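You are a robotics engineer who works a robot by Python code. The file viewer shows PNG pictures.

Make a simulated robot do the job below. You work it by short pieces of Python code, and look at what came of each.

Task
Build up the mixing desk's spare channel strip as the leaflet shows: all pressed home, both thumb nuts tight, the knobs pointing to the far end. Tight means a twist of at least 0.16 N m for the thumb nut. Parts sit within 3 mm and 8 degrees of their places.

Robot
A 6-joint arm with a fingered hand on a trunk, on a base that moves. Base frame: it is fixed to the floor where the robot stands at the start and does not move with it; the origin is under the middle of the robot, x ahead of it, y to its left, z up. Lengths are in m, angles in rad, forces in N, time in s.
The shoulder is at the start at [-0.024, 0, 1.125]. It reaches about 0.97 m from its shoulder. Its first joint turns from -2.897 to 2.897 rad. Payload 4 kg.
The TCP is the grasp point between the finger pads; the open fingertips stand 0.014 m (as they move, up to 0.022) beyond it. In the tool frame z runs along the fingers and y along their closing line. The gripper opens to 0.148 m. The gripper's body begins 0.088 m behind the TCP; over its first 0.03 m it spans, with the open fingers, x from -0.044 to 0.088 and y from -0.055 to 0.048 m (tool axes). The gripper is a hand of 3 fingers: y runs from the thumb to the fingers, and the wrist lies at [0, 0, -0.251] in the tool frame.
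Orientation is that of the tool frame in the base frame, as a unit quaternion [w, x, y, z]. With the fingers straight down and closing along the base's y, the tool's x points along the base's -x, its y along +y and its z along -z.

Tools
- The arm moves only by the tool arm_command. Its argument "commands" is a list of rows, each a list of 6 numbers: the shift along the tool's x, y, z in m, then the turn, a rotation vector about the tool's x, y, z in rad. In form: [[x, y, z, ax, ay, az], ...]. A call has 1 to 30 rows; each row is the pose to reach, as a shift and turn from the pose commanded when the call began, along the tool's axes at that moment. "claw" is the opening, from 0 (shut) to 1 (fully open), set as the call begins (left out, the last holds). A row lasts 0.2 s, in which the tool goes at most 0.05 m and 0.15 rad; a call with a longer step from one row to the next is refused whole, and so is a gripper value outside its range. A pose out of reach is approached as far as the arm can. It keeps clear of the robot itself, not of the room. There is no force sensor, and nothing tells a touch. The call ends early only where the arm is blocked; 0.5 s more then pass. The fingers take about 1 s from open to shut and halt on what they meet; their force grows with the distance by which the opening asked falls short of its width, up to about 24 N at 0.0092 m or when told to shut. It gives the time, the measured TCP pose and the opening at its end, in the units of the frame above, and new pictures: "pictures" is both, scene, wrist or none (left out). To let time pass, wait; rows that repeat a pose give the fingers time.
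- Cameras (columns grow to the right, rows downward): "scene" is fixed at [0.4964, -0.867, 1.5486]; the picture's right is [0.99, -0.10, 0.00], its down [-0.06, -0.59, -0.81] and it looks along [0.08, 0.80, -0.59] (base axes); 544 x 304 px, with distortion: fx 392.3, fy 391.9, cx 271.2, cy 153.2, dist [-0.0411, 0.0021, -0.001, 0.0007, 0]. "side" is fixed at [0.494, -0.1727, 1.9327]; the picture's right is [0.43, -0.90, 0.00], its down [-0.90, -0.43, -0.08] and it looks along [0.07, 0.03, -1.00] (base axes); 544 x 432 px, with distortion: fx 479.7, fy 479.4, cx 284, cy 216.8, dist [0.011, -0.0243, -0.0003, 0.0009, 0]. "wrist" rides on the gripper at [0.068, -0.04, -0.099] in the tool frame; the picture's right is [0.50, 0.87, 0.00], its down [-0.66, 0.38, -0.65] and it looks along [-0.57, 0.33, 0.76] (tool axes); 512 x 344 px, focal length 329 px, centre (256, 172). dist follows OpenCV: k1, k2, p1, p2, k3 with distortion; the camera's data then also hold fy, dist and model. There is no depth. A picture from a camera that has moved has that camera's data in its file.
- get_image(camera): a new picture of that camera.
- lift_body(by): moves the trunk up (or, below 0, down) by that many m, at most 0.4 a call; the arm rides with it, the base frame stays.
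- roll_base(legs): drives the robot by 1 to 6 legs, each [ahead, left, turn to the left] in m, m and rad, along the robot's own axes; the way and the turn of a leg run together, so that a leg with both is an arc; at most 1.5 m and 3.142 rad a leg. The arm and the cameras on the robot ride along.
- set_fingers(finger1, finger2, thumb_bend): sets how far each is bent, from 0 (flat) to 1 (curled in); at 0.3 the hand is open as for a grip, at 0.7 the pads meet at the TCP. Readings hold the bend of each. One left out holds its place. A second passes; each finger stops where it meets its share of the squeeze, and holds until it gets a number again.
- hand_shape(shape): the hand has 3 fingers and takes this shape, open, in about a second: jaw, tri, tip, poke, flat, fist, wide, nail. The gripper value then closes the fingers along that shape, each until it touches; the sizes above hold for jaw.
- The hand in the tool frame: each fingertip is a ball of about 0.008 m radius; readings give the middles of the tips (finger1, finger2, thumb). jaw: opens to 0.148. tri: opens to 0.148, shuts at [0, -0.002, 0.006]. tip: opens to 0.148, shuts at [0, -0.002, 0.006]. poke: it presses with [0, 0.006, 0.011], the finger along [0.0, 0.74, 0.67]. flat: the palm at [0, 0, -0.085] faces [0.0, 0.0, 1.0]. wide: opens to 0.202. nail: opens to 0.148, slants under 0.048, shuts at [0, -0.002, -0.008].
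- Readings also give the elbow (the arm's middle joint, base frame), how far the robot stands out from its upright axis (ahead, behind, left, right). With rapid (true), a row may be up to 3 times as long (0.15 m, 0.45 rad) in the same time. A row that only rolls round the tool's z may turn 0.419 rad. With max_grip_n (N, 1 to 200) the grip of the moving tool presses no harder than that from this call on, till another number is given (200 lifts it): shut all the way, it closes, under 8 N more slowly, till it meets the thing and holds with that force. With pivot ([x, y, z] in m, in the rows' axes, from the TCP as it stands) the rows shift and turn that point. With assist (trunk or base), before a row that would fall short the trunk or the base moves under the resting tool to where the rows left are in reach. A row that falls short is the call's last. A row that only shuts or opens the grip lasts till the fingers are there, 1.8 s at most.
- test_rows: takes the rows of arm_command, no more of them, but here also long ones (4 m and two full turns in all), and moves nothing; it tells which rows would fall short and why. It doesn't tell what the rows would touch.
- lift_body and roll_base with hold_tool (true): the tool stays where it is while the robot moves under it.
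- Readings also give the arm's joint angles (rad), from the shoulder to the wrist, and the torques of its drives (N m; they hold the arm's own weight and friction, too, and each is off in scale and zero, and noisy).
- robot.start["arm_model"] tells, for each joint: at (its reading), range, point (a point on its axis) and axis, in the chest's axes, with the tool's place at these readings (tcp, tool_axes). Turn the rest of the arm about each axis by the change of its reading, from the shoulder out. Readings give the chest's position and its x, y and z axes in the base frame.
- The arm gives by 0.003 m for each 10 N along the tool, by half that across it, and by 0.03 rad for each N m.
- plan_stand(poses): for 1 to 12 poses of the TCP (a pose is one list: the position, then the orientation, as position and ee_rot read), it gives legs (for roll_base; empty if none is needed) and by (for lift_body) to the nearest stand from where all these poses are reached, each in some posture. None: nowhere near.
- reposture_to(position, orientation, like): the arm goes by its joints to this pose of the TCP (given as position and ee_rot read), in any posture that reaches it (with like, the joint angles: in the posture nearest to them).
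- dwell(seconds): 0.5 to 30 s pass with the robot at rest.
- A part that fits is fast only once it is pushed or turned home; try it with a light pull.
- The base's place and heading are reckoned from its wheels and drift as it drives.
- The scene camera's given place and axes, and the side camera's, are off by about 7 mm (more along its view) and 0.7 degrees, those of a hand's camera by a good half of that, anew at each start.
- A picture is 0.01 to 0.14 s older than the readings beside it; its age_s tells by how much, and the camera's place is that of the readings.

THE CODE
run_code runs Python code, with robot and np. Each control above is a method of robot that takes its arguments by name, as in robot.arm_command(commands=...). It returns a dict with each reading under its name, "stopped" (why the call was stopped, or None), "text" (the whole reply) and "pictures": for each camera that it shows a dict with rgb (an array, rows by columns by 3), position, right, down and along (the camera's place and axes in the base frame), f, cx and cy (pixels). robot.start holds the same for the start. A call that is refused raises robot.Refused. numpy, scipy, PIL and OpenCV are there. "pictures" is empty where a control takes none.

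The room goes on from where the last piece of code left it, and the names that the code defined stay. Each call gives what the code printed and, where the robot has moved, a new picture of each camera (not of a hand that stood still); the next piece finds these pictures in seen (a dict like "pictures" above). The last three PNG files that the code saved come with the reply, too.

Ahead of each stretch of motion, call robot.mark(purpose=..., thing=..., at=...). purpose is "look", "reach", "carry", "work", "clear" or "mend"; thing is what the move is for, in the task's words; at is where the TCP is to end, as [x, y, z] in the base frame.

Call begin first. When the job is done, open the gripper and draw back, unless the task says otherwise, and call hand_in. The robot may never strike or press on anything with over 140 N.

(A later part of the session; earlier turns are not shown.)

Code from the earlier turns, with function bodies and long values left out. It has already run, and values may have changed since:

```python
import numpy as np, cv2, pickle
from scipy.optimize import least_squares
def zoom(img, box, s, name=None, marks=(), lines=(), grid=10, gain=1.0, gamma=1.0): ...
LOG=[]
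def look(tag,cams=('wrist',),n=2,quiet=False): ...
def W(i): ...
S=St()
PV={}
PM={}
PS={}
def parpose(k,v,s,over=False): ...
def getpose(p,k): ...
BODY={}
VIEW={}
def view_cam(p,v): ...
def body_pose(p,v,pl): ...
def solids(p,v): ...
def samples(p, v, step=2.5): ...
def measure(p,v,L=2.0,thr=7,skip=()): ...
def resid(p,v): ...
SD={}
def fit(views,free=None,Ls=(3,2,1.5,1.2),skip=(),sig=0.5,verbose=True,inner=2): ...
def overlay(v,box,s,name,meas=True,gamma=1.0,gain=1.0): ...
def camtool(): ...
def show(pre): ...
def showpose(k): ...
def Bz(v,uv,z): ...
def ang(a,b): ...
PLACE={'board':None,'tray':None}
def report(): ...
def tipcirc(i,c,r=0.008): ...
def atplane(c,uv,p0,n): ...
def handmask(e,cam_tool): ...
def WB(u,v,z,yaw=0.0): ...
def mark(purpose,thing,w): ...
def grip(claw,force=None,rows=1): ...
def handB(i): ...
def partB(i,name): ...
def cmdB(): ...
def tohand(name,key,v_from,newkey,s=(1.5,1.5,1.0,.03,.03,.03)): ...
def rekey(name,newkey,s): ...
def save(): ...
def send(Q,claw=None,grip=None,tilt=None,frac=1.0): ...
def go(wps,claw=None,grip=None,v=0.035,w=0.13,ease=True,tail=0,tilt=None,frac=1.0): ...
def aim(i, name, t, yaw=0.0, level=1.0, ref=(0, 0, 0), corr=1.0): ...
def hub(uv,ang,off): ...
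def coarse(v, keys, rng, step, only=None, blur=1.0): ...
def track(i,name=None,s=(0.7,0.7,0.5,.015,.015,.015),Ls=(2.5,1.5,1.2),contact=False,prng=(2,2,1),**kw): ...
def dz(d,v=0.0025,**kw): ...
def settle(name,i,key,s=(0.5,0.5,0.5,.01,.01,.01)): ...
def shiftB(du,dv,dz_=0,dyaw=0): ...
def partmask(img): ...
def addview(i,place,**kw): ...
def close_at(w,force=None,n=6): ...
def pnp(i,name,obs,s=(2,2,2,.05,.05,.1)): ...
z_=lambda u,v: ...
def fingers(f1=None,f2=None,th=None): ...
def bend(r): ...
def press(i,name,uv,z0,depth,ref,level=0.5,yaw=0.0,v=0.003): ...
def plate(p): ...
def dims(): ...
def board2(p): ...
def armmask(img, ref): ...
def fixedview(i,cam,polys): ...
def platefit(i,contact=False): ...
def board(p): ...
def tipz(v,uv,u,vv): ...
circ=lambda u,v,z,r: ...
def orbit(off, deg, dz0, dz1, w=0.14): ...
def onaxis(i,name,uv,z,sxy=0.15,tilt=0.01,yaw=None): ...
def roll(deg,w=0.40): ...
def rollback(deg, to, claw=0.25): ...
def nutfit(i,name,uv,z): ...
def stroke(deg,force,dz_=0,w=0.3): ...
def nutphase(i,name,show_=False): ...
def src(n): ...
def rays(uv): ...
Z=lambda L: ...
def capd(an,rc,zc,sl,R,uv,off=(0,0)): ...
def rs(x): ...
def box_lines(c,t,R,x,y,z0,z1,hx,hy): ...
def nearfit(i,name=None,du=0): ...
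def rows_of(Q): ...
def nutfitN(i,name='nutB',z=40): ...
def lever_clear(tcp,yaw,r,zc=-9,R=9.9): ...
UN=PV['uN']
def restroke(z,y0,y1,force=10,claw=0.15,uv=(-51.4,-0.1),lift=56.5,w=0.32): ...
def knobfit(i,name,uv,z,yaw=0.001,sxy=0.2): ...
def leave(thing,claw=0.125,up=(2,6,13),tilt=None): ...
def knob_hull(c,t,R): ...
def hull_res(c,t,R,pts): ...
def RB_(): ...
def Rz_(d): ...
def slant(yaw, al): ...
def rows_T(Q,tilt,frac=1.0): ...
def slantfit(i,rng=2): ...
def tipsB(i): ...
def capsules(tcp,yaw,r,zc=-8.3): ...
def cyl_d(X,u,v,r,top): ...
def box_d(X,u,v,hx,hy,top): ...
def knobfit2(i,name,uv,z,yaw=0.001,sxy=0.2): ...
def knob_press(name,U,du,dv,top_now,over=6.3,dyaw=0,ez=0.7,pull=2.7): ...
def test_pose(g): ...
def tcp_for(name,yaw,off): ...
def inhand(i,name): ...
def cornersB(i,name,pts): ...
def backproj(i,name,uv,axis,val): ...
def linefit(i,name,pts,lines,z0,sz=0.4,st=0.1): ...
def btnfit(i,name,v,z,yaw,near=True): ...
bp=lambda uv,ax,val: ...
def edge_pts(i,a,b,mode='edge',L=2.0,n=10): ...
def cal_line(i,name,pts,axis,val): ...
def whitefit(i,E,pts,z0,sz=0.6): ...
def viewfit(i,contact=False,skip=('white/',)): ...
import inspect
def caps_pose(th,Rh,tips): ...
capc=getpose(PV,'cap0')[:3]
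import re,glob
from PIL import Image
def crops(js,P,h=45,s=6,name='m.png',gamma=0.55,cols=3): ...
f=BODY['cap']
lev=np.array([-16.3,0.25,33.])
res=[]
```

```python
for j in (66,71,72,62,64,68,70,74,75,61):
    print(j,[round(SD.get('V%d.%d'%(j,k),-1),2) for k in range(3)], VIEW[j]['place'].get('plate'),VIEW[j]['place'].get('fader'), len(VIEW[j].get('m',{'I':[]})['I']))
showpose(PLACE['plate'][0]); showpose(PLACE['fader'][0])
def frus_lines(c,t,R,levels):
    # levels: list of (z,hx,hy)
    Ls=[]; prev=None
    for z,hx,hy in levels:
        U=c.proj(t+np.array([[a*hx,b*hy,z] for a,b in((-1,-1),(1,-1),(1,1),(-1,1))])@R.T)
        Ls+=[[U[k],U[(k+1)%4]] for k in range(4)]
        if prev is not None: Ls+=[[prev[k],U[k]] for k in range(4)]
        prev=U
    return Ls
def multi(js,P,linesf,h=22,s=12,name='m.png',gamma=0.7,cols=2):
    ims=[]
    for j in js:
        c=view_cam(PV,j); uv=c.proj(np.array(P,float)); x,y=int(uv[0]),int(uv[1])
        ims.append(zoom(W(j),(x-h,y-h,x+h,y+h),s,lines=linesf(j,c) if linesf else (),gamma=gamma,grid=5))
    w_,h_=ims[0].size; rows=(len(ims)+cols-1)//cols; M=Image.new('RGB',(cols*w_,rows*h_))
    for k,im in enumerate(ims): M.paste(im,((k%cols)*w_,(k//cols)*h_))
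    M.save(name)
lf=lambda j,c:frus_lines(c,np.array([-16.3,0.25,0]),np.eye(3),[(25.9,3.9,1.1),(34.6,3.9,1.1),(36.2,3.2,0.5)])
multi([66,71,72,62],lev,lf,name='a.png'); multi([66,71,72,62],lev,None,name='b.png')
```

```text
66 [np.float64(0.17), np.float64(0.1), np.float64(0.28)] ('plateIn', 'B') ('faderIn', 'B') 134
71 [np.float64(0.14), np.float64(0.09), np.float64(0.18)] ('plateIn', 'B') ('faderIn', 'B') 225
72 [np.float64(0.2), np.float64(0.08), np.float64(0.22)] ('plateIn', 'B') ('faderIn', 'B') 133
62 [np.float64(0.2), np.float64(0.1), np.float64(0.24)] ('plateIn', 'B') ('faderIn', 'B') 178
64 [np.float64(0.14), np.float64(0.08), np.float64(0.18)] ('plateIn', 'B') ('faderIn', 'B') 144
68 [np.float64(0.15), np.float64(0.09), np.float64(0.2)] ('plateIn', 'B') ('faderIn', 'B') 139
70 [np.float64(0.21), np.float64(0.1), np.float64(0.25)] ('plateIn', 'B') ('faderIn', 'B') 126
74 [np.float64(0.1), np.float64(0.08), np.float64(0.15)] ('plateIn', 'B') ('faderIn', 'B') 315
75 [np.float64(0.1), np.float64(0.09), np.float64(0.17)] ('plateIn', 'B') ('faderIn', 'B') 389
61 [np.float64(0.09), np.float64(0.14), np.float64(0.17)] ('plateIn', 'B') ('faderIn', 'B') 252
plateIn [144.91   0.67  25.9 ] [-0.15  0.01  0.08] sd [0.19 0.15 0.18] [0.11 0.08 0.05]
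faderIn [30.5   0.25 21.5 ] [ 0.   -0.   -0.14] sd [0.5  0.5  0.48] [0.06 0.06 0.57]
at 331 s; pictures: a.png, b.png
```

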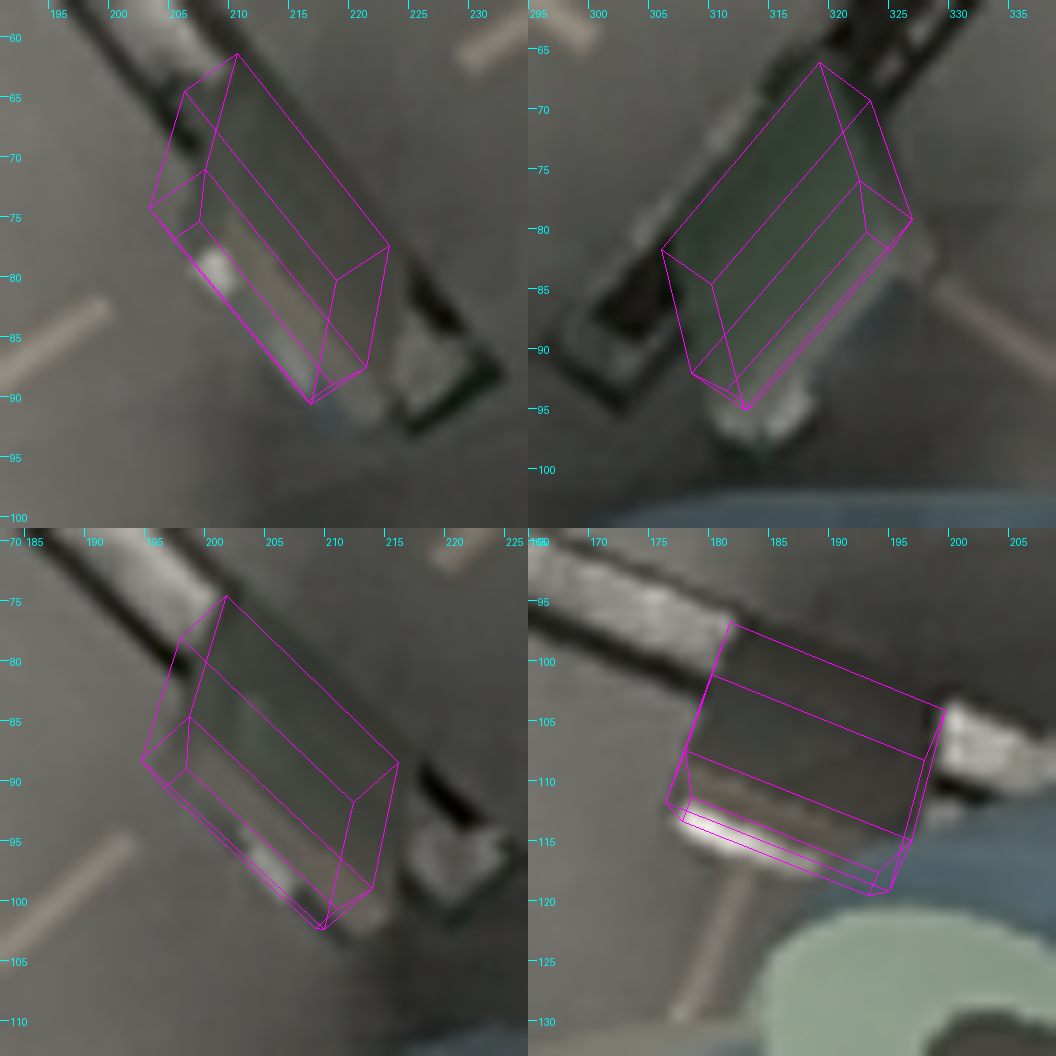

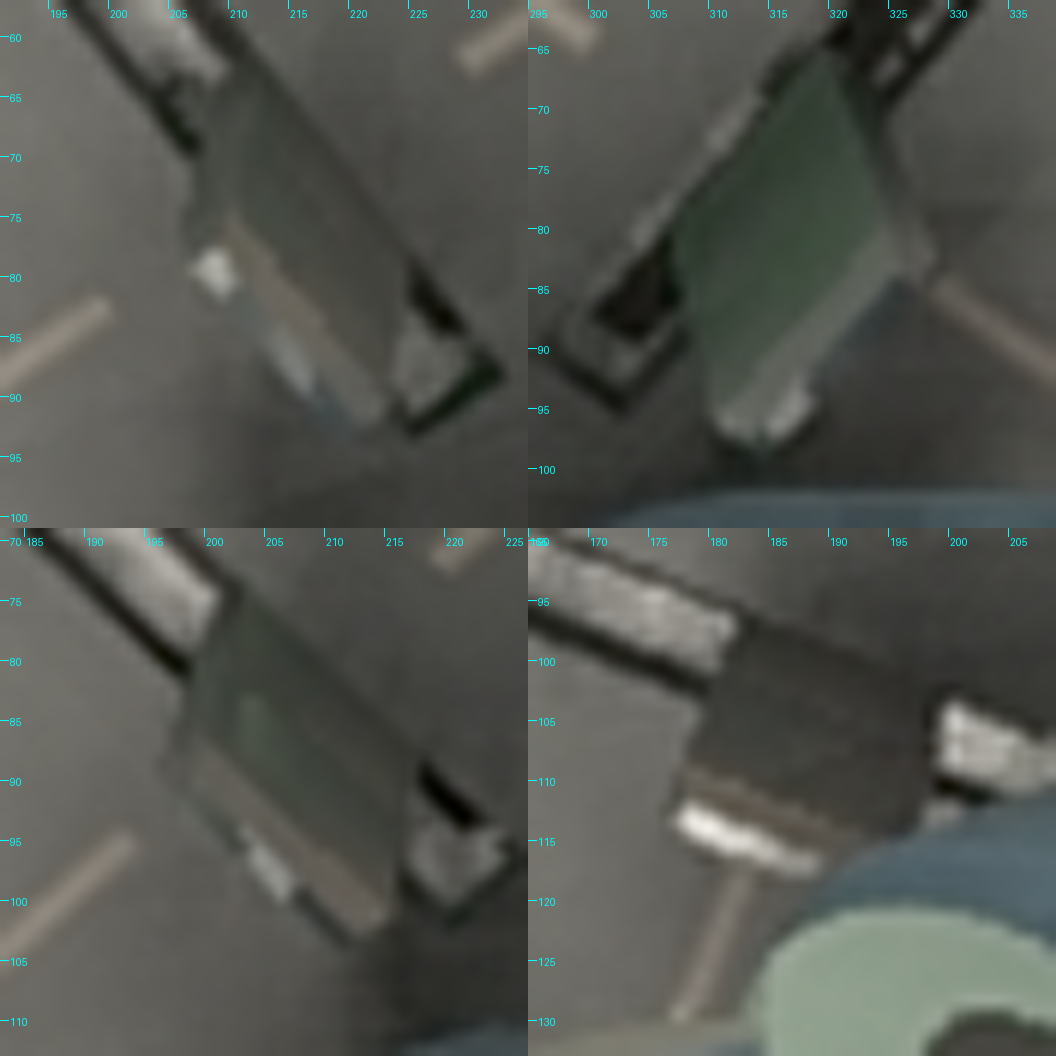

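```python
obs=[(66,'sh',-1,[(210.3,74.7),(223,90)]),(66,'top',-1,[(209.8,77.8),(221.5,92.5)]),(66,'v',(-1,-1),[(224.6,80),(223.2,90)]),(66,'v',(1,1),[(208,66),(206.3,75.5)]),
(71,'sh',1,[(324,79.5),(310.2,94.7)]),(71,'top',1,[(325,83.5),(313,97.3)]),(71,'v',(-1,1),[(306.8,80),(310,94.5)]),(71,'v',(1,1),[(319.7,66),(324,79.5)]),(71,'v',(1,-1),[(324.3,70),(329,82)]),
(72,'sh',-1,[(199.8,86),(215.3,100)]),(72,'top',-1,[(199,89),(213.5,103)]),(72,'v',(-1,-1),[(217.5,90),(215.5,100)]),(72,'v',(1,1),[(198.5,81),(196.3,89)]),
(62,'sh',-1,[(178.3,108.8),(194,115)]),(62,'top',-1,[(178,111.5),(190,116.3)]),(62,'v',(1,-1),[(182.2,98),(178,109)]),(62,'v',(-1,-1),[(199.3,104),(198,113)])]
pts=[(66,(1,-1,'sh'),(210.3,74.7)),(66,(-1,-1,'sh'),(223.2,90)),(71,(1,1,'sh'),(324,79.5)),(71,(-1,1,'sh'),(310.1,94.7)),(72,(1,-1,'sh'),(199.8,86)),(72,(-1,-1,'sh'),(215.4,100)),(62,(1,-1,'sh'),(178.2,108.8))]
cams={j:view_cam(PV,j) for j in (66,71,72,62)}; jj=list(cams)
def rs(x):
    u0,v0,hx,hy,z1,z2,cy=x[:7]; off={j:x[7+3*k:10+3*k] for k,j in enumerate(jj)}; r=[]
    for j,kind,s_,us in obs:
        if kind=='sh': a,b=(-hx,s_*hy,z1),(hx,s_*hy,z1)
        elif kind=='top': a,b=(-hx,s_*(hy-cy),z2),(hx,s_*(hy-cy),z2)
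        else: a,b=(s_[0]*hx,s_[1]*hy,26),(s_[0]*hx,s_[1]*hy,z1)
        A,B=[cams[j].proj(np.array(q)+[u0,v0,0]+off[j]) for q in (a,b)]; n=np.array([B[1]-A[1],A[0]-B[0]]); n/=np.linalg.norm(n); r+=[n@(np.array(u)-A)/0.5 for u in us]
    for j,(a,b,_),uv in pts: r+=list((cams[j].proj(np.array([u0+a*hx,v0+b*hy,z1])+off[j])-uv)/0.7)
    return np.r_[r,x[7:]/0.2,(cy-0.6)/0.3]
so=least_squares(rs,[-16.3,0,3.9,1.1,34.6,36.2,0.6]+[0]*12); sd=np.sqrt(np.diag(np.linalg.inv(so.jac.T@so.jac)))
print(so.x.round(2),sd[:7].round(2),np.sqrt(np.mean(so.fun**2)))
LV=so.x[:7]
lf=lambda j,c:frus_lines(c,np.array([LV[0],LV[1],0]),np.eye(3),[(25.9,LV[2],LV[3]),(LV[4],LV[2],LV[3]),(LV[5],LV[2]-LV[6],LV[3]-LV[6])])
multi([66,71,72,62,74,61],lev,lf,name='a.png',cols=3,s=10)
```

```text
[-16.51  -0.42   3.77   1.19  36.53  37.58   0.71  -0.3    0.08   0.1    0.14   0.03  -0.05   0.03  -0.09  -0.04   0.13  -0.02  -0.02] [0.13 0.14 0.06 0.1  0.35 0.62 0.26] 0.5401338592426901
at 331 s; pictures: a.png
```

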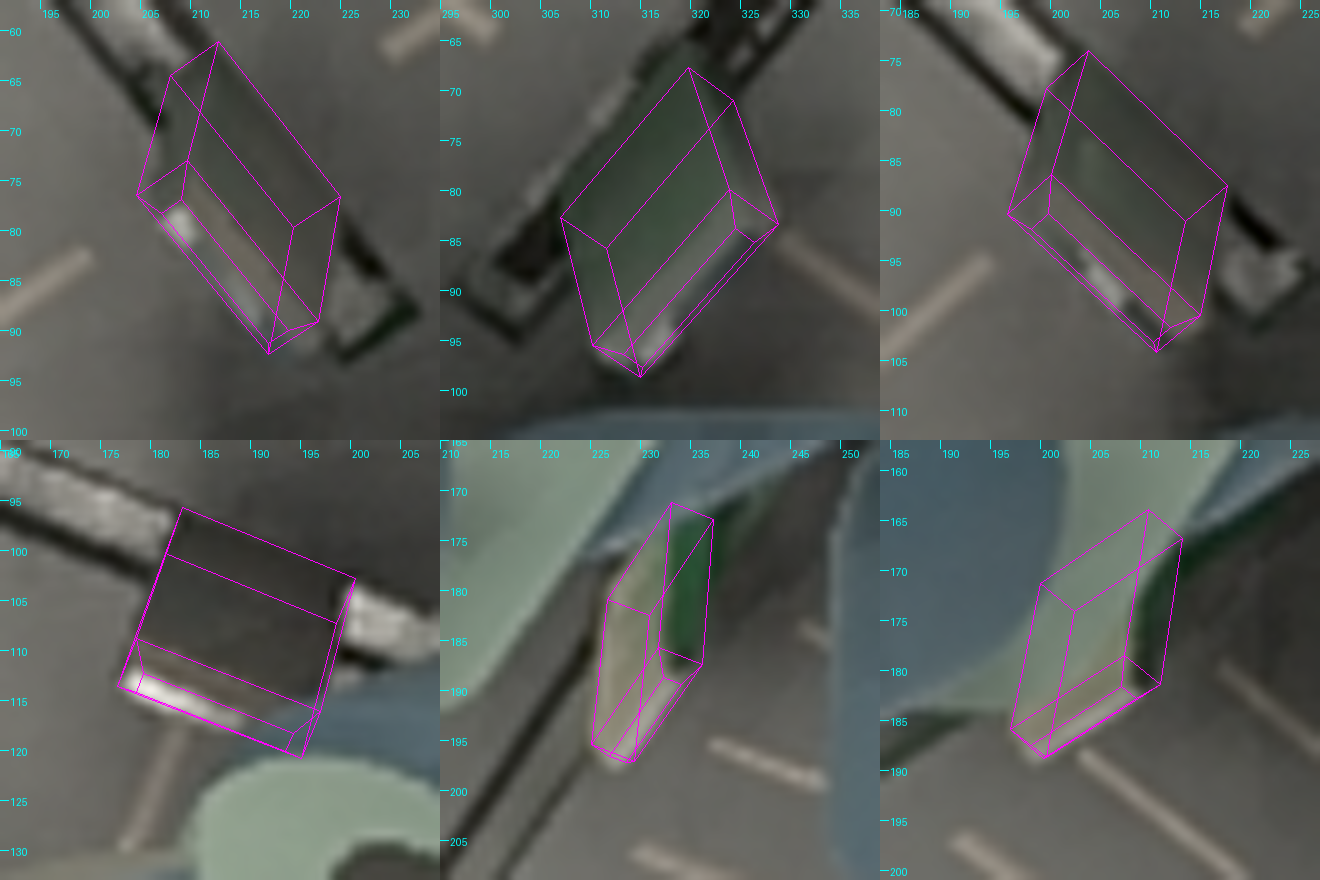

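```python
def setpar(k,v,s): PV[k]=v; PM[k]=v; PS[k]=s
for k,v,s in (('cps',3.2,1.0),('ctx',11.5,1.0),('cty',7.0,1.0),('clx',1.0,0.3),('cly',7.0,1.0),('clz',0.2,0.15),('cpx',12.8,0.5),('cpy',7.8,0.5),('cph',12.7,0.7)): setpar(k,v,s)
BODY['cap']=lambda p:[('body','Bsb',0,0,-p['cph'],-p['cps'],p['cpx'],p['cpy']),('top','Bt',0,0,-0.5,0,p['ctx'],p['cty']),('line','Bt',0,0,0,p['clz'],p['clx'],p['cly'])]
vs=[56,57,58,76,77,78,101,111,85,100]
for j in vs: print(j,VIEW[j]['place'].get('cap'),end='; ')
parpose('cap1',getpose(PV,'cap0'),(1,1,1,0.001,0.001,0.03),True)
for j in vs: VIEW[j]['place']['cap']=('cap1','B')
fit(vs,free=lambda k:k.startswith(('cap1.','cp','ct','cl')),Ls=(2,1.5,1.2,1.2))
show(('cp','ct','cl')); showpose('cap1')
def caplines(j,c=None):
    c=c or view_cam(PV,j); t,R=body_pose(PV,j,VIEW[j]['place']['cap']); p=PV
    return frus_lines(c,t,R,[(-p['cph'],p['cpx'],p['cpy']),(-p['cps'],p['cpx'],p['cpy']),(0,p['ctx'],p['cty'])])+frus_lines(c,t,R,[(p['clz'],p['clx'],p['cly'])])
multi([57,77,76,101],capc+[0,0,-5],caplines,h=40,s=7,name='a.png',gamma=0.55)
```

```text
56 ('cap0', 'B'); 57 ('cap0', 'B'); 58 ('cap0', 'B'); 76 ('cap0', 'B'); 77 ('cap0', 'B'); 78 ('cap0', 'B'); 101 ('cap0', 'B'); 111 ('cap0', 'B'); 85 ('cap0', 'B'); 100 ('cap0', 'B'); fit {56: (380, 0.12), 57: (369, 0.2), 58: (413, 0.11), 76: (341, 0.16), 77: (395, 0.14), 78: (263, 0.19), 101: (434, 0.17), 111: (305, 0.17), 85: (254, 0.15), 100: (509, 0.21)}
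cpx=12.84(0.06) cpy=7.92(0.03) cph=13.73(0.09) cps=3.20(1.00) ctx=11.93(0.05) cty=6.76(0.03) clx=0.13(0.05) cly=6.74(0.08) clz=-0.64(0.06)
cap1 [  64.82 -270.91   -0.28] [-0.01 -0.03 18.04] sd [0.05 0.04 0.05] [0.06 0.06 0.15]
at 331 s; pictures: a.png
```

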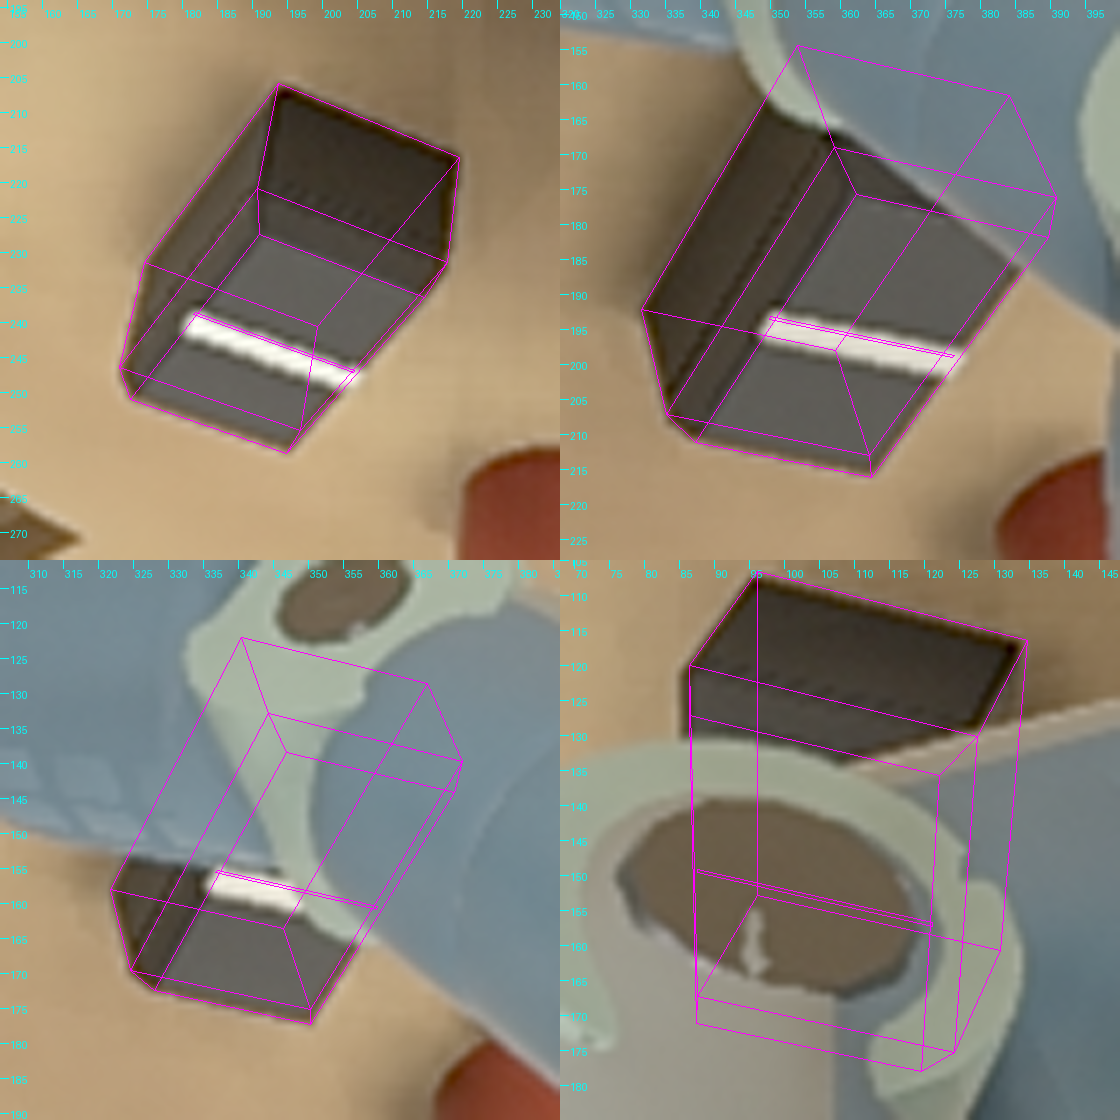

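```python
for k,v,s in (('cps',4.3,0.),('clx',1.1,0.15),('cly',6.9,0.3),('clz',0.4,0.15)): setpar(k,v,s)
fit(vs,free=lambda k:k.startswith(('cap1.','cp','ct','cl')),Ls=(1.2,1.2,1.0))
show(('cp','ct','cl')); showpose('cap1')
multi([57,77,58,101],capc+[0,0,-5],caplines,h=40,s=7,name='a.png',gamma=0.55)
PLACE['cap']=('cap1','B')
# clearances at the lever for yaw -180 and 0, part at hand y=-10
for yaw in (-180,):
    for r in ((6,6,22),(12,12,34)):
        tcp=np.array([-16.4,-0.4,48.0])-Rz_(np.radians(yaw))@[0,-10,0]
        print(yaw,r,tcp.round(1),[round(cyl_d(X,UN if abs(UN)>1 else -50.82,0,11.2,37.4),1) for X in capsules(tcp,yaw,r)])
print(test_pose(WB(64.8-3,-271-12,22,-162)))
print(S.r['text'])
```

```text
fit {56: (381, 0.11), 57: (368, 0.21), 58: (411, 0.1), 76: (342, 0.16), 77: (397, 0.13), 78: (259, 0.19), 101: (428, 0.16), 111: (306, 0.17), 85: (248, 0.15), 100: (503, 0.21)}
cpx=12.84(0.06) cpy=7.92(0.04) cph=13.80(0.09) cps=4.30(1.00) ctx=11.90(0.05) cty=6.74(0.03) clx=1.23(0.04) cly=7.10(0.08) clz=0.24(0.05)
cap1 [  64.85 -270.9    -0.24] [-0.   -0.02 18.13] sd [0.05 0.04 0.05] [0.06 0.06 0.16]
-180 (6, 6, 22) [-15.9   9.6  48. ] [np.float64(21.7), np.float64(3.2), np.float64(27.8)]
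-180 (12, 12, 34) [-15.9   9.6  48. ] [np.float64(26.6), np.float64(-0.5), np.float64(36.9)]
every row is in reach
clock: 330.8
position: [0.5908, 0.0223, 0.894]
ee_rot: [-0.053, 0.812, -0.581, -0.021]
width: 0.0224
shape: fingers
bend: [0.67, 0.67, 0.59]
fingertips: [[0.0125, 0.0061, 0.0061], [-0.011, 0.007, 0.0063], [-0.0002, -0.0281, 0.0059]]
joint angles: [0.017, 0.41, 0.0, 2.091, 0.241, 0.494, 2.592]
joint torques: [0.37, -15.89, 0.24, -4.45, 0.06, -0.04, 0.01]
elbow: [0.3834, -0.0017, 1.4274]
trunk travel left (down, up): [-0.275, 0.042]
robot x, y, heading: [0.1824, 0.0045, 0.005]
stands out: [0.491, 0.278, 0.343, 0.26]
chest position: [0.1274, -0.0002, 1.1302]
chest axes: [[0.9912, 0.0046, -0.1322], [-0.0047, 1.0, 0.0], [0.1322, 0.0006, 0.9912]]
at 331 s; pictures: scene, wrist, side, a.png
```

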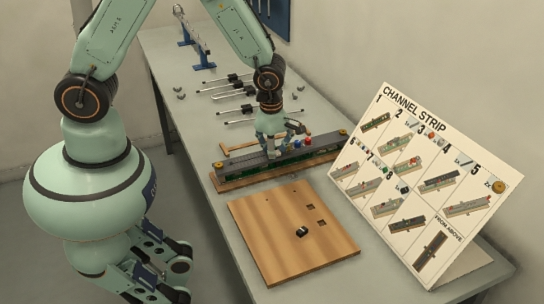

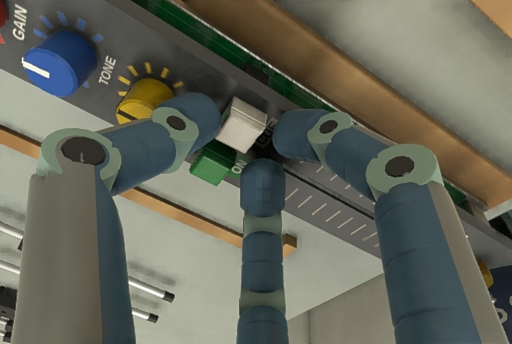

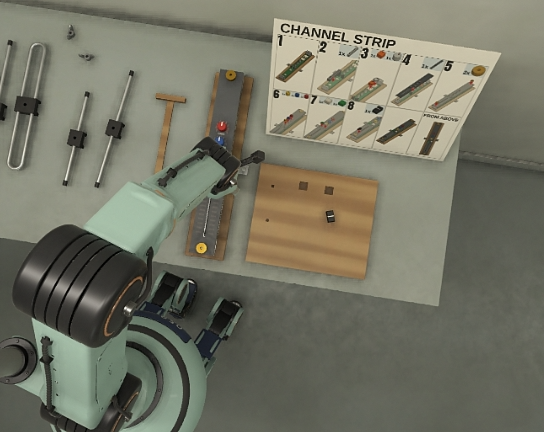

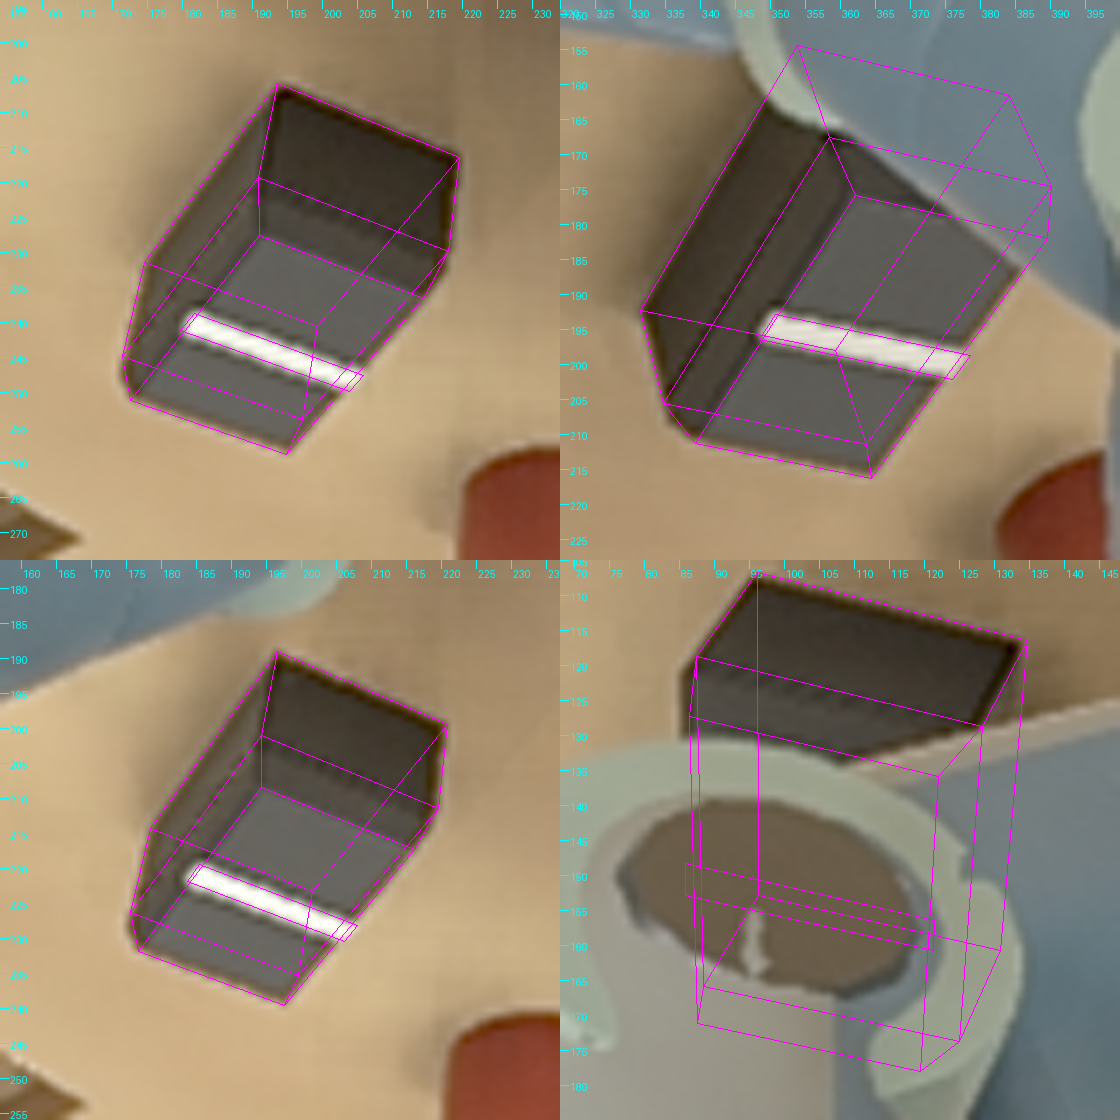

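```python
setpar('cps',3.6,0.)
up=shiftB(0,0,21); g=WB(67.7,-286.5,22,-161.9)
mark('reach','fader cap',g)
go([up,WB(96,-60,72,-250),WB(70,-268,42,-166),g],tilt=np.eye(3))
r=fingers(0.69,0.69,0.56); print(r['bend'],r['fingertips'])
i=look('cap hover'); 
addview(i,PLACE)
coarse(i,['V%d.%d'%(i,k) for k in range(3)],(4,4,3),(.4,.4,.5))
fit([i],free=lambda k:k.startswith('V%d.'%i),Ls=(2.5,1.5,1.2)); print(cmdB(),handB(i),inhand(i,'cap'))
overlay(i,(170,40,340,200),6,'a.png',gamma=0.6)
```

```text
[0.69, 0.69, 0.56] [[0.0093, 0.0054, 0.0057], [-0.0075, 0.0053, 0.0066], [0.0003, -0.0338, 0.0057]]
#141 cap hover cmd [ 0.6375 -0.2488  0.8668] -144.79 | pic-cmd mm [-2.56  1.45  1.47] rot deg [-0.08 -0.01  0.06] | read-pic [ 2.23  0.48 -1.7 ]
   w 0.025 [0.69, 0.69, 0.56] [[0.0093, 0.0054, 0.0057], [-0.0075, 0.0053, 0.0066], [0.0003, -0.0338, 0.0057]] q [0.482, 0.672, 0.0, 1.669, 0.093, 0.686, 0.412] tq [1.38, -20.52, 0.21, -5.14, 0.06, 0.03, 0.02] chest [0.1274, -0.0002, 1.1302]
fit {141: (232, 0.11)}
(array([  67.7, -286.5,   22. ]), -161.9) (array([  68.56, -281.46,   22.39]), array([   0.04,    0.15, -161.84])) (array([  0.18, -11.16, -22.65]), array([  0.1,   0.2, 180. ]))
at 336 s; pictures: scene, wrist, side, a.png
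```

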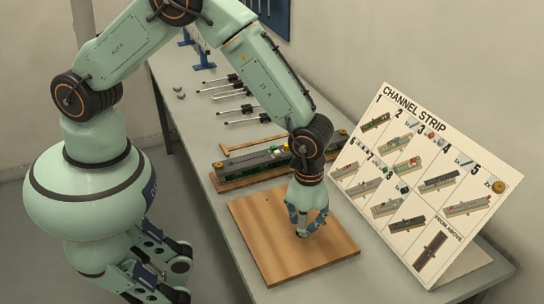

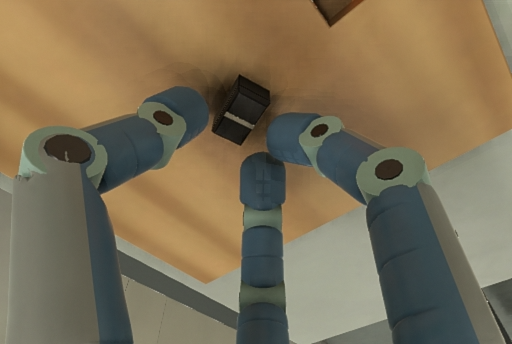

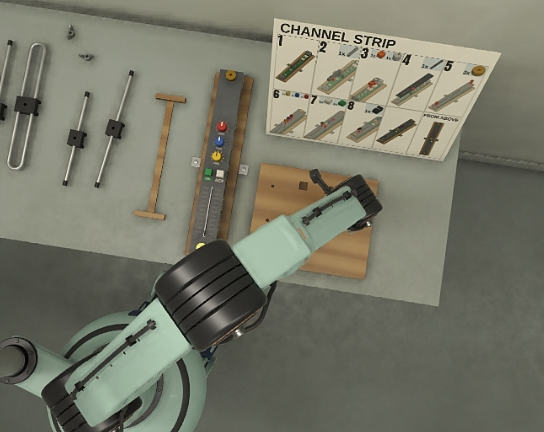

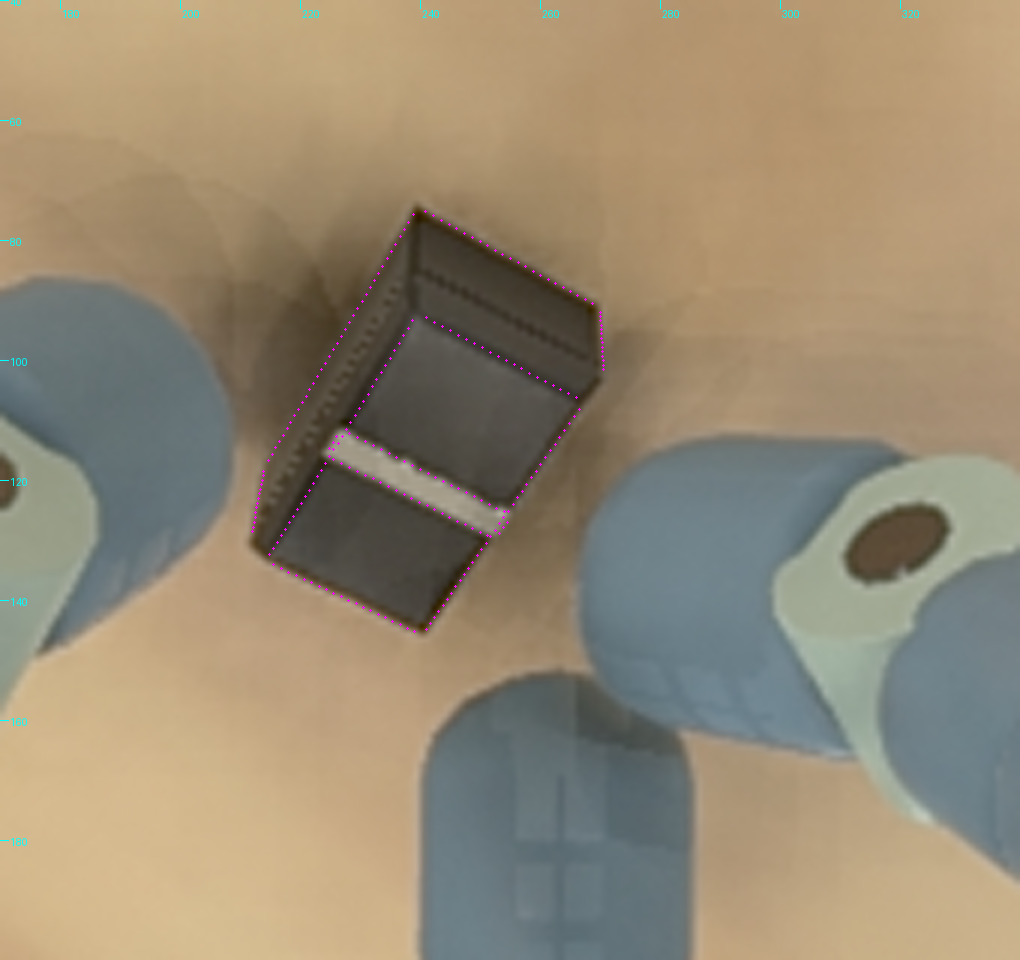

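```python
a=shiftB(0.6,-2.3,-6); g=shiftB(0.6,-2.3,5.4-22)
mark('reach','fader cap',g)
go([a,g],v=0.008)
i=look('at cap'); addview(i,PLACE)
coarse(i,['V%d.%d'%(i,k) for k in range(3)],(4,4,3),(.4,.4,.5))
fit([i],free=lambda k:k.startswith('V%d.'%i),Ls=(2.5,1.5,1.2)); print(cmdB(),handB(i),inhand(i,'cap'))
overlay(i,(170,60,340,220),6,'a.png',gamma=0.6)
```

```text
#142 at cap cmd [ 0.6388 -0.2509  0.8502] -144.79 | pic-cmd mm [-0.16  1.64  0.67] rot deg [-0.08  0.16 -0.07] | read-pic [ 0.67 -0.59  1.2 ]
   w 0.025 [0.69, 0.69, 0.56] [[0.0093, 0.0054, 0.0057], [-0.0075, 0.0053, 0.0066], [0.0003, -0.0338, 0.0057]] q [0.482, 0.71, 0.0, 1.653, 0.096, 0.665, 0.408] tq [0.81, -20.81, 0.09, -5.13, 0.01, -0.03, 0.07] chest [0.1274, -0.0002, 1.1302]
fit {142: (238, 0.14)}
(array([  68.3, -288.8,    5.4]), -161.9) (array([  69.91, -284.61,    5.82]), array([   0.08,    0.18, -161.85])) (array([  0.53, -14.59,  -6.09]), array([  0.1,   0.2, 180. ]))
at 337 s; pictures: scene, wrist, side, a.png
```

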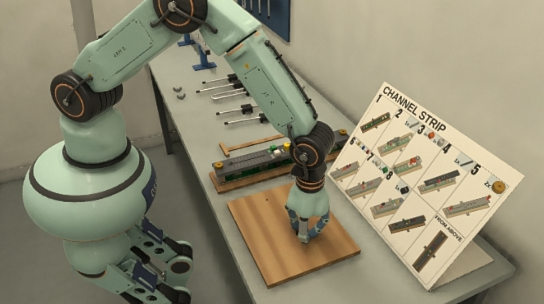

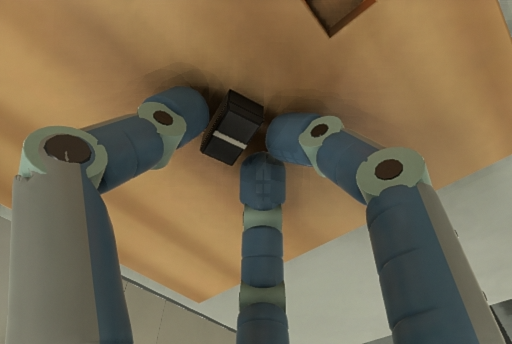

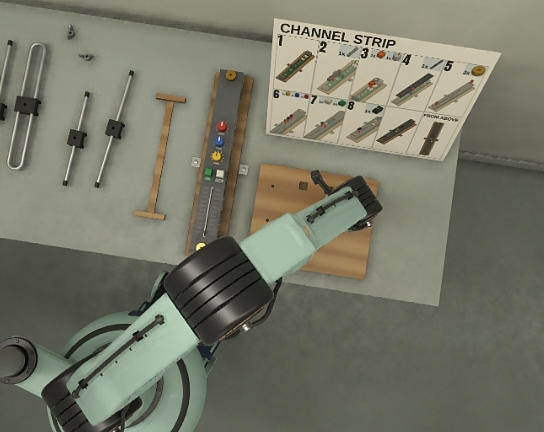

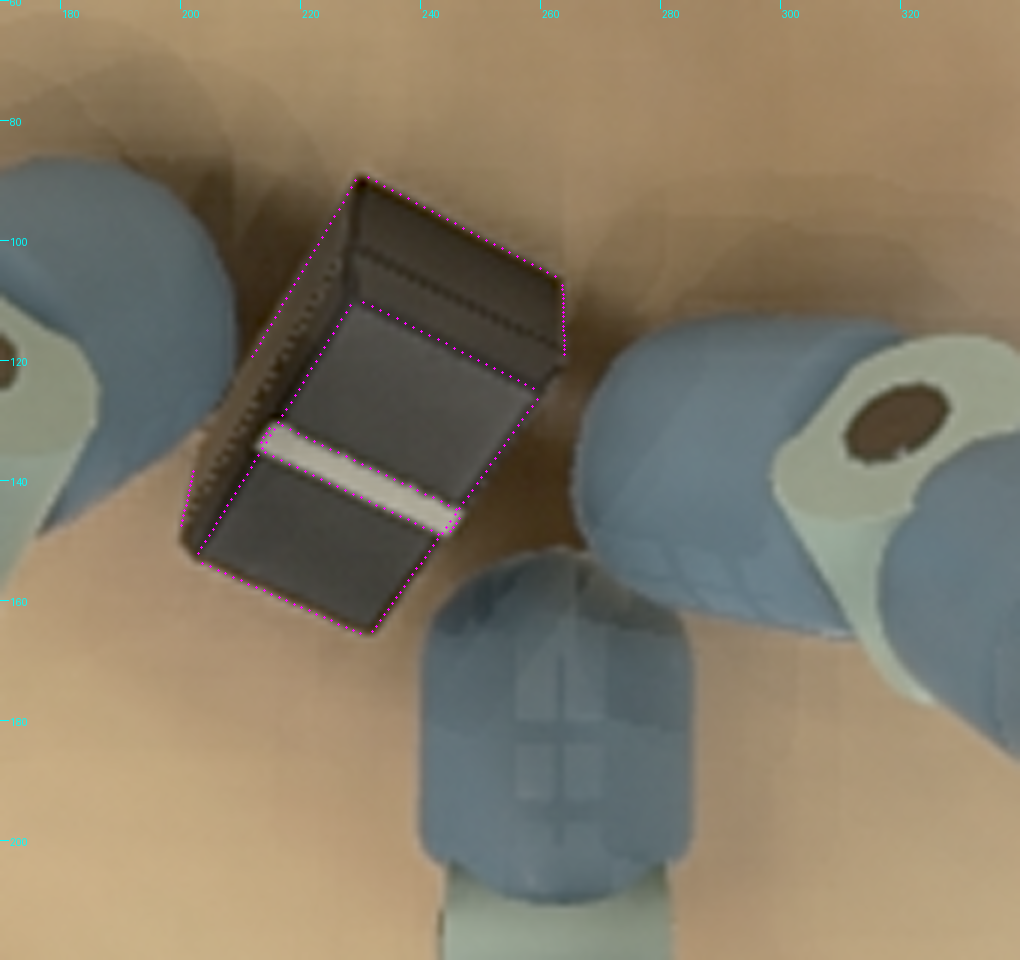

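```python
g=shiftB(-0.6,1.4,-0.2)
r=close_at(g,7,n=5)
i=look('cap gripped')
zoom(W(i),(170,60,340,220),6,'b.png',gamma=0.6)
addview(i,PLACE); rekey('cap','cap_%d'%i,(2,2,0.3,0.01,0.01,0.05)); VIEW[i]['place']['cap']=PLACE['cap']
k=PLACE['cap'][0]
coarse(i,['V%d.%d'%(i,j) for j in range(3)],(3,3,3),(.4,.4,.5),only=('tray',)) if any(n.startswith('tray') for n in solids(PV,i)[0]) else None
coarse(i,[k+'.0',k+'.1'],(4,4),(.3,.3),only='cap')
fit([i],free=lambda n:n.startswith(('V%d.'%i,k)),Ls=(2,1.5,1.2)); print(cmdB(),handB(i),inhand(i,'cap')); showpose(k)
overlay(i,(170,60,340,220),6,'a.png',gamma=0.6)
```

```text
#143 cap gripped cmd [ 0.6378 -0.2497  0.85  ] -144.79 | pic-cmd mm [ 0.01 -0.61 -0.29] rot deg [-0.14  0.11 -0.07] | read-pic [0.79 1.11 0.16]
   w 0.0159 [0.7, 0.71, 0.6] [[0.0066, 0.0021, 0.0061], [-0.0052, 0.0021, 0.0068], [-0.0003, -0.0261, 0.0051]] q [0.482, 0.709, 0.0, 1.658, 0.096, 0.661, 0.407] tq [1.34, -20.49, 0.13, -5.15, 0.04, 0.05, 0.03] chest [0.1274, -0.0002, 1.1302]
fit {143: (157, 0.07)}
(array([  67.7, -287.4,    5.2]), -161.9) (array([  67.92, -285.63,    4.57]), array([   0.1 ,    0.27, -161.96])) (array([  0.34, -11.6 ,  -5.04]), array([ -0.1,   0.9, 179.9]))
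cap_143 [  63.98 -274.71   -0.44] [ 0.51 -0.59 17.93] sd [0.48 0.38 0.25] [0.51 0.39 0.62]
at 338 s; pictures: scene, wrist, side, b.png, a.png
```

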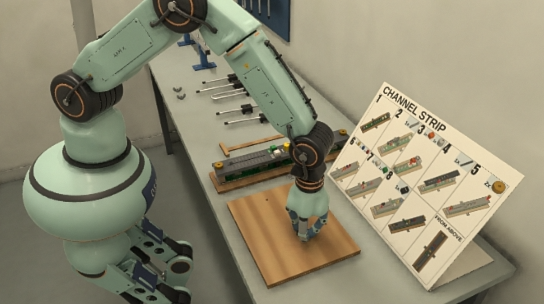

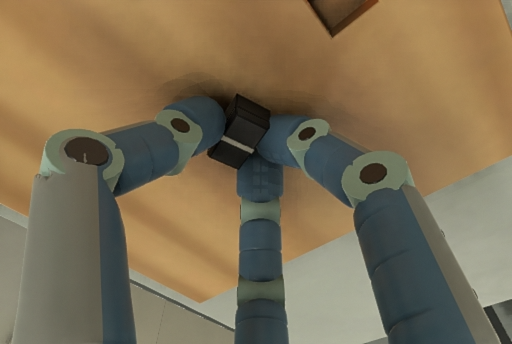

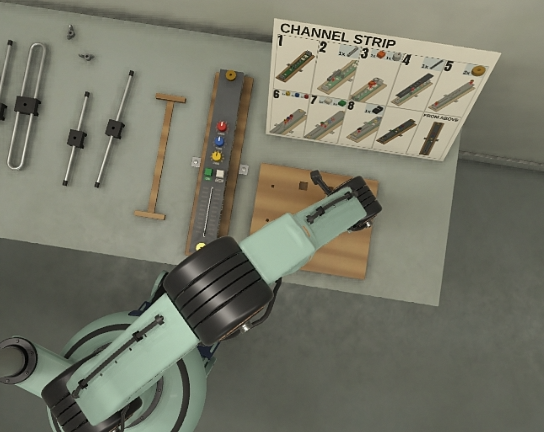

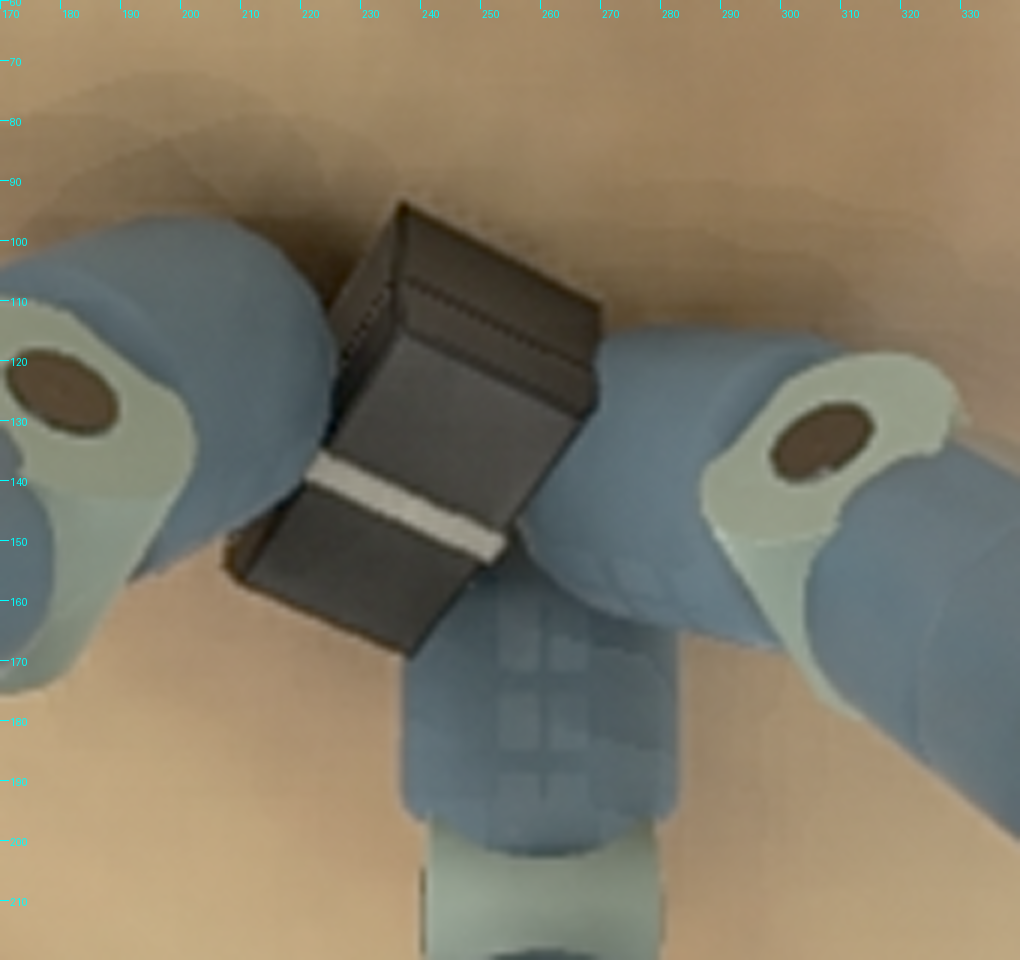

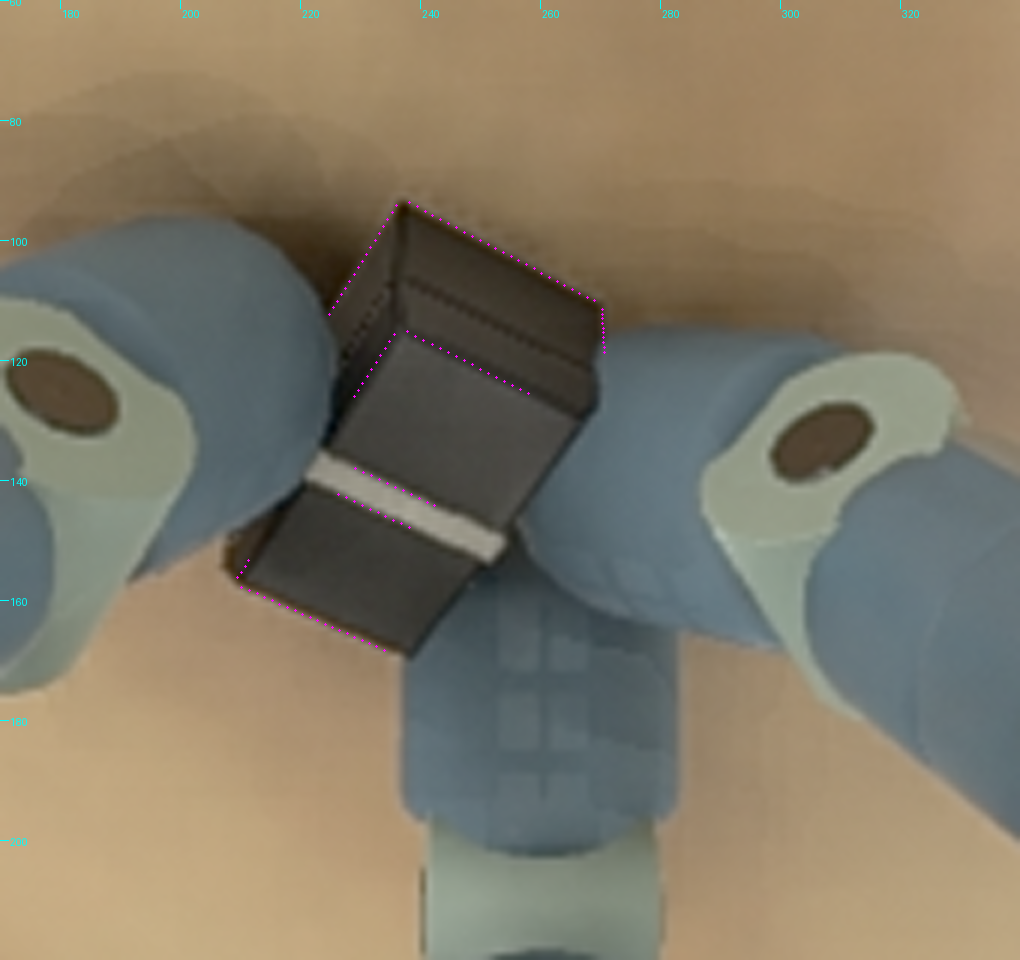

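```python
tohand('cap','cap_143',143,'capH',s=(1.5,2.5,1.0,.06,.04,.04))
g=WB(-17.1,-14.5,78,-179.9)
mark('carry','fader cap',g)
go([shiftB(0,0,10)],claw=0,grip=18,v=0.005,ease=False)
go([shiftB(-2,8,25),WB(10,-110,84,-175),g])
i=look('cap hover lever')
zoom(W(i),(0,0,512,344),2,'c.png',grid=50,gamma=0.8)
zoom(W(i),(170,50,340,210),6,'b.png',gamma=0.6)
```

```text
Traceback (most recent call last):
  File "code204", line 1, in <module>
    tohand('cap','cap_143',143,'capH',s=(1.5,2.5,1.0,.06,.04,.04))
    ~~~~~~^^^^^^^^^^^^^^^^^^^^^^^^^^^^^^^^^^^^^^^^^^^^^^^^^^^^^^^^
ValueError: too many values to unpack (expected 2)
at 338 s; pictures: none, as the robot has not moved
```

```python
tohand('cap',('cap_143','B'),143,'capH',s=(1.5,2.5,1.0,.06,.04,.04))
g=WB(-17.1,-14.5,78,-179.9)
mark('carry','fader cap',g)
go([shiftB(0,0,10)],claw=0,grip=18,v=0.005,ease=False)
go([shiftB(-2,8,25),WB(10,-110,84,-175),g])
i=look('cap hover lever')
zoom(W(i),(0,0,512,344),2,'c.png',grid=50,gamma=0.8)
zoom(W(i),(170,50,340,210),6,'b.png',gamma=0.6)
```

```text
#144 cap hover lever cmd [ 0.4765 -0.0138  0.9228] -162.79 | pic-cmd mm [-2.04  1.02 -1.16] rot deg [ 0.04 -0.2   0.27] | read-pic [ 0.49 -0.3   1.93]
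   w 0.0151 [0.71, 0.71, 0.6] [[0.0053, 0.0025, 0.0058], [-0.0056, 0.0024, 0.0064], [0.0001, -0.0248, 0.0056]] q [0.047, 0.155, 0.0, 2.435, 0.014, 0.417, 1.21] tq [0.36, -11.03, 0.13, -4.17, 0.05, 0.04, 0.04] chest [0.1273, -0.0002, 1.1302]
at 341 s; pictures: scene, wrist, side, c.png, b.png
```

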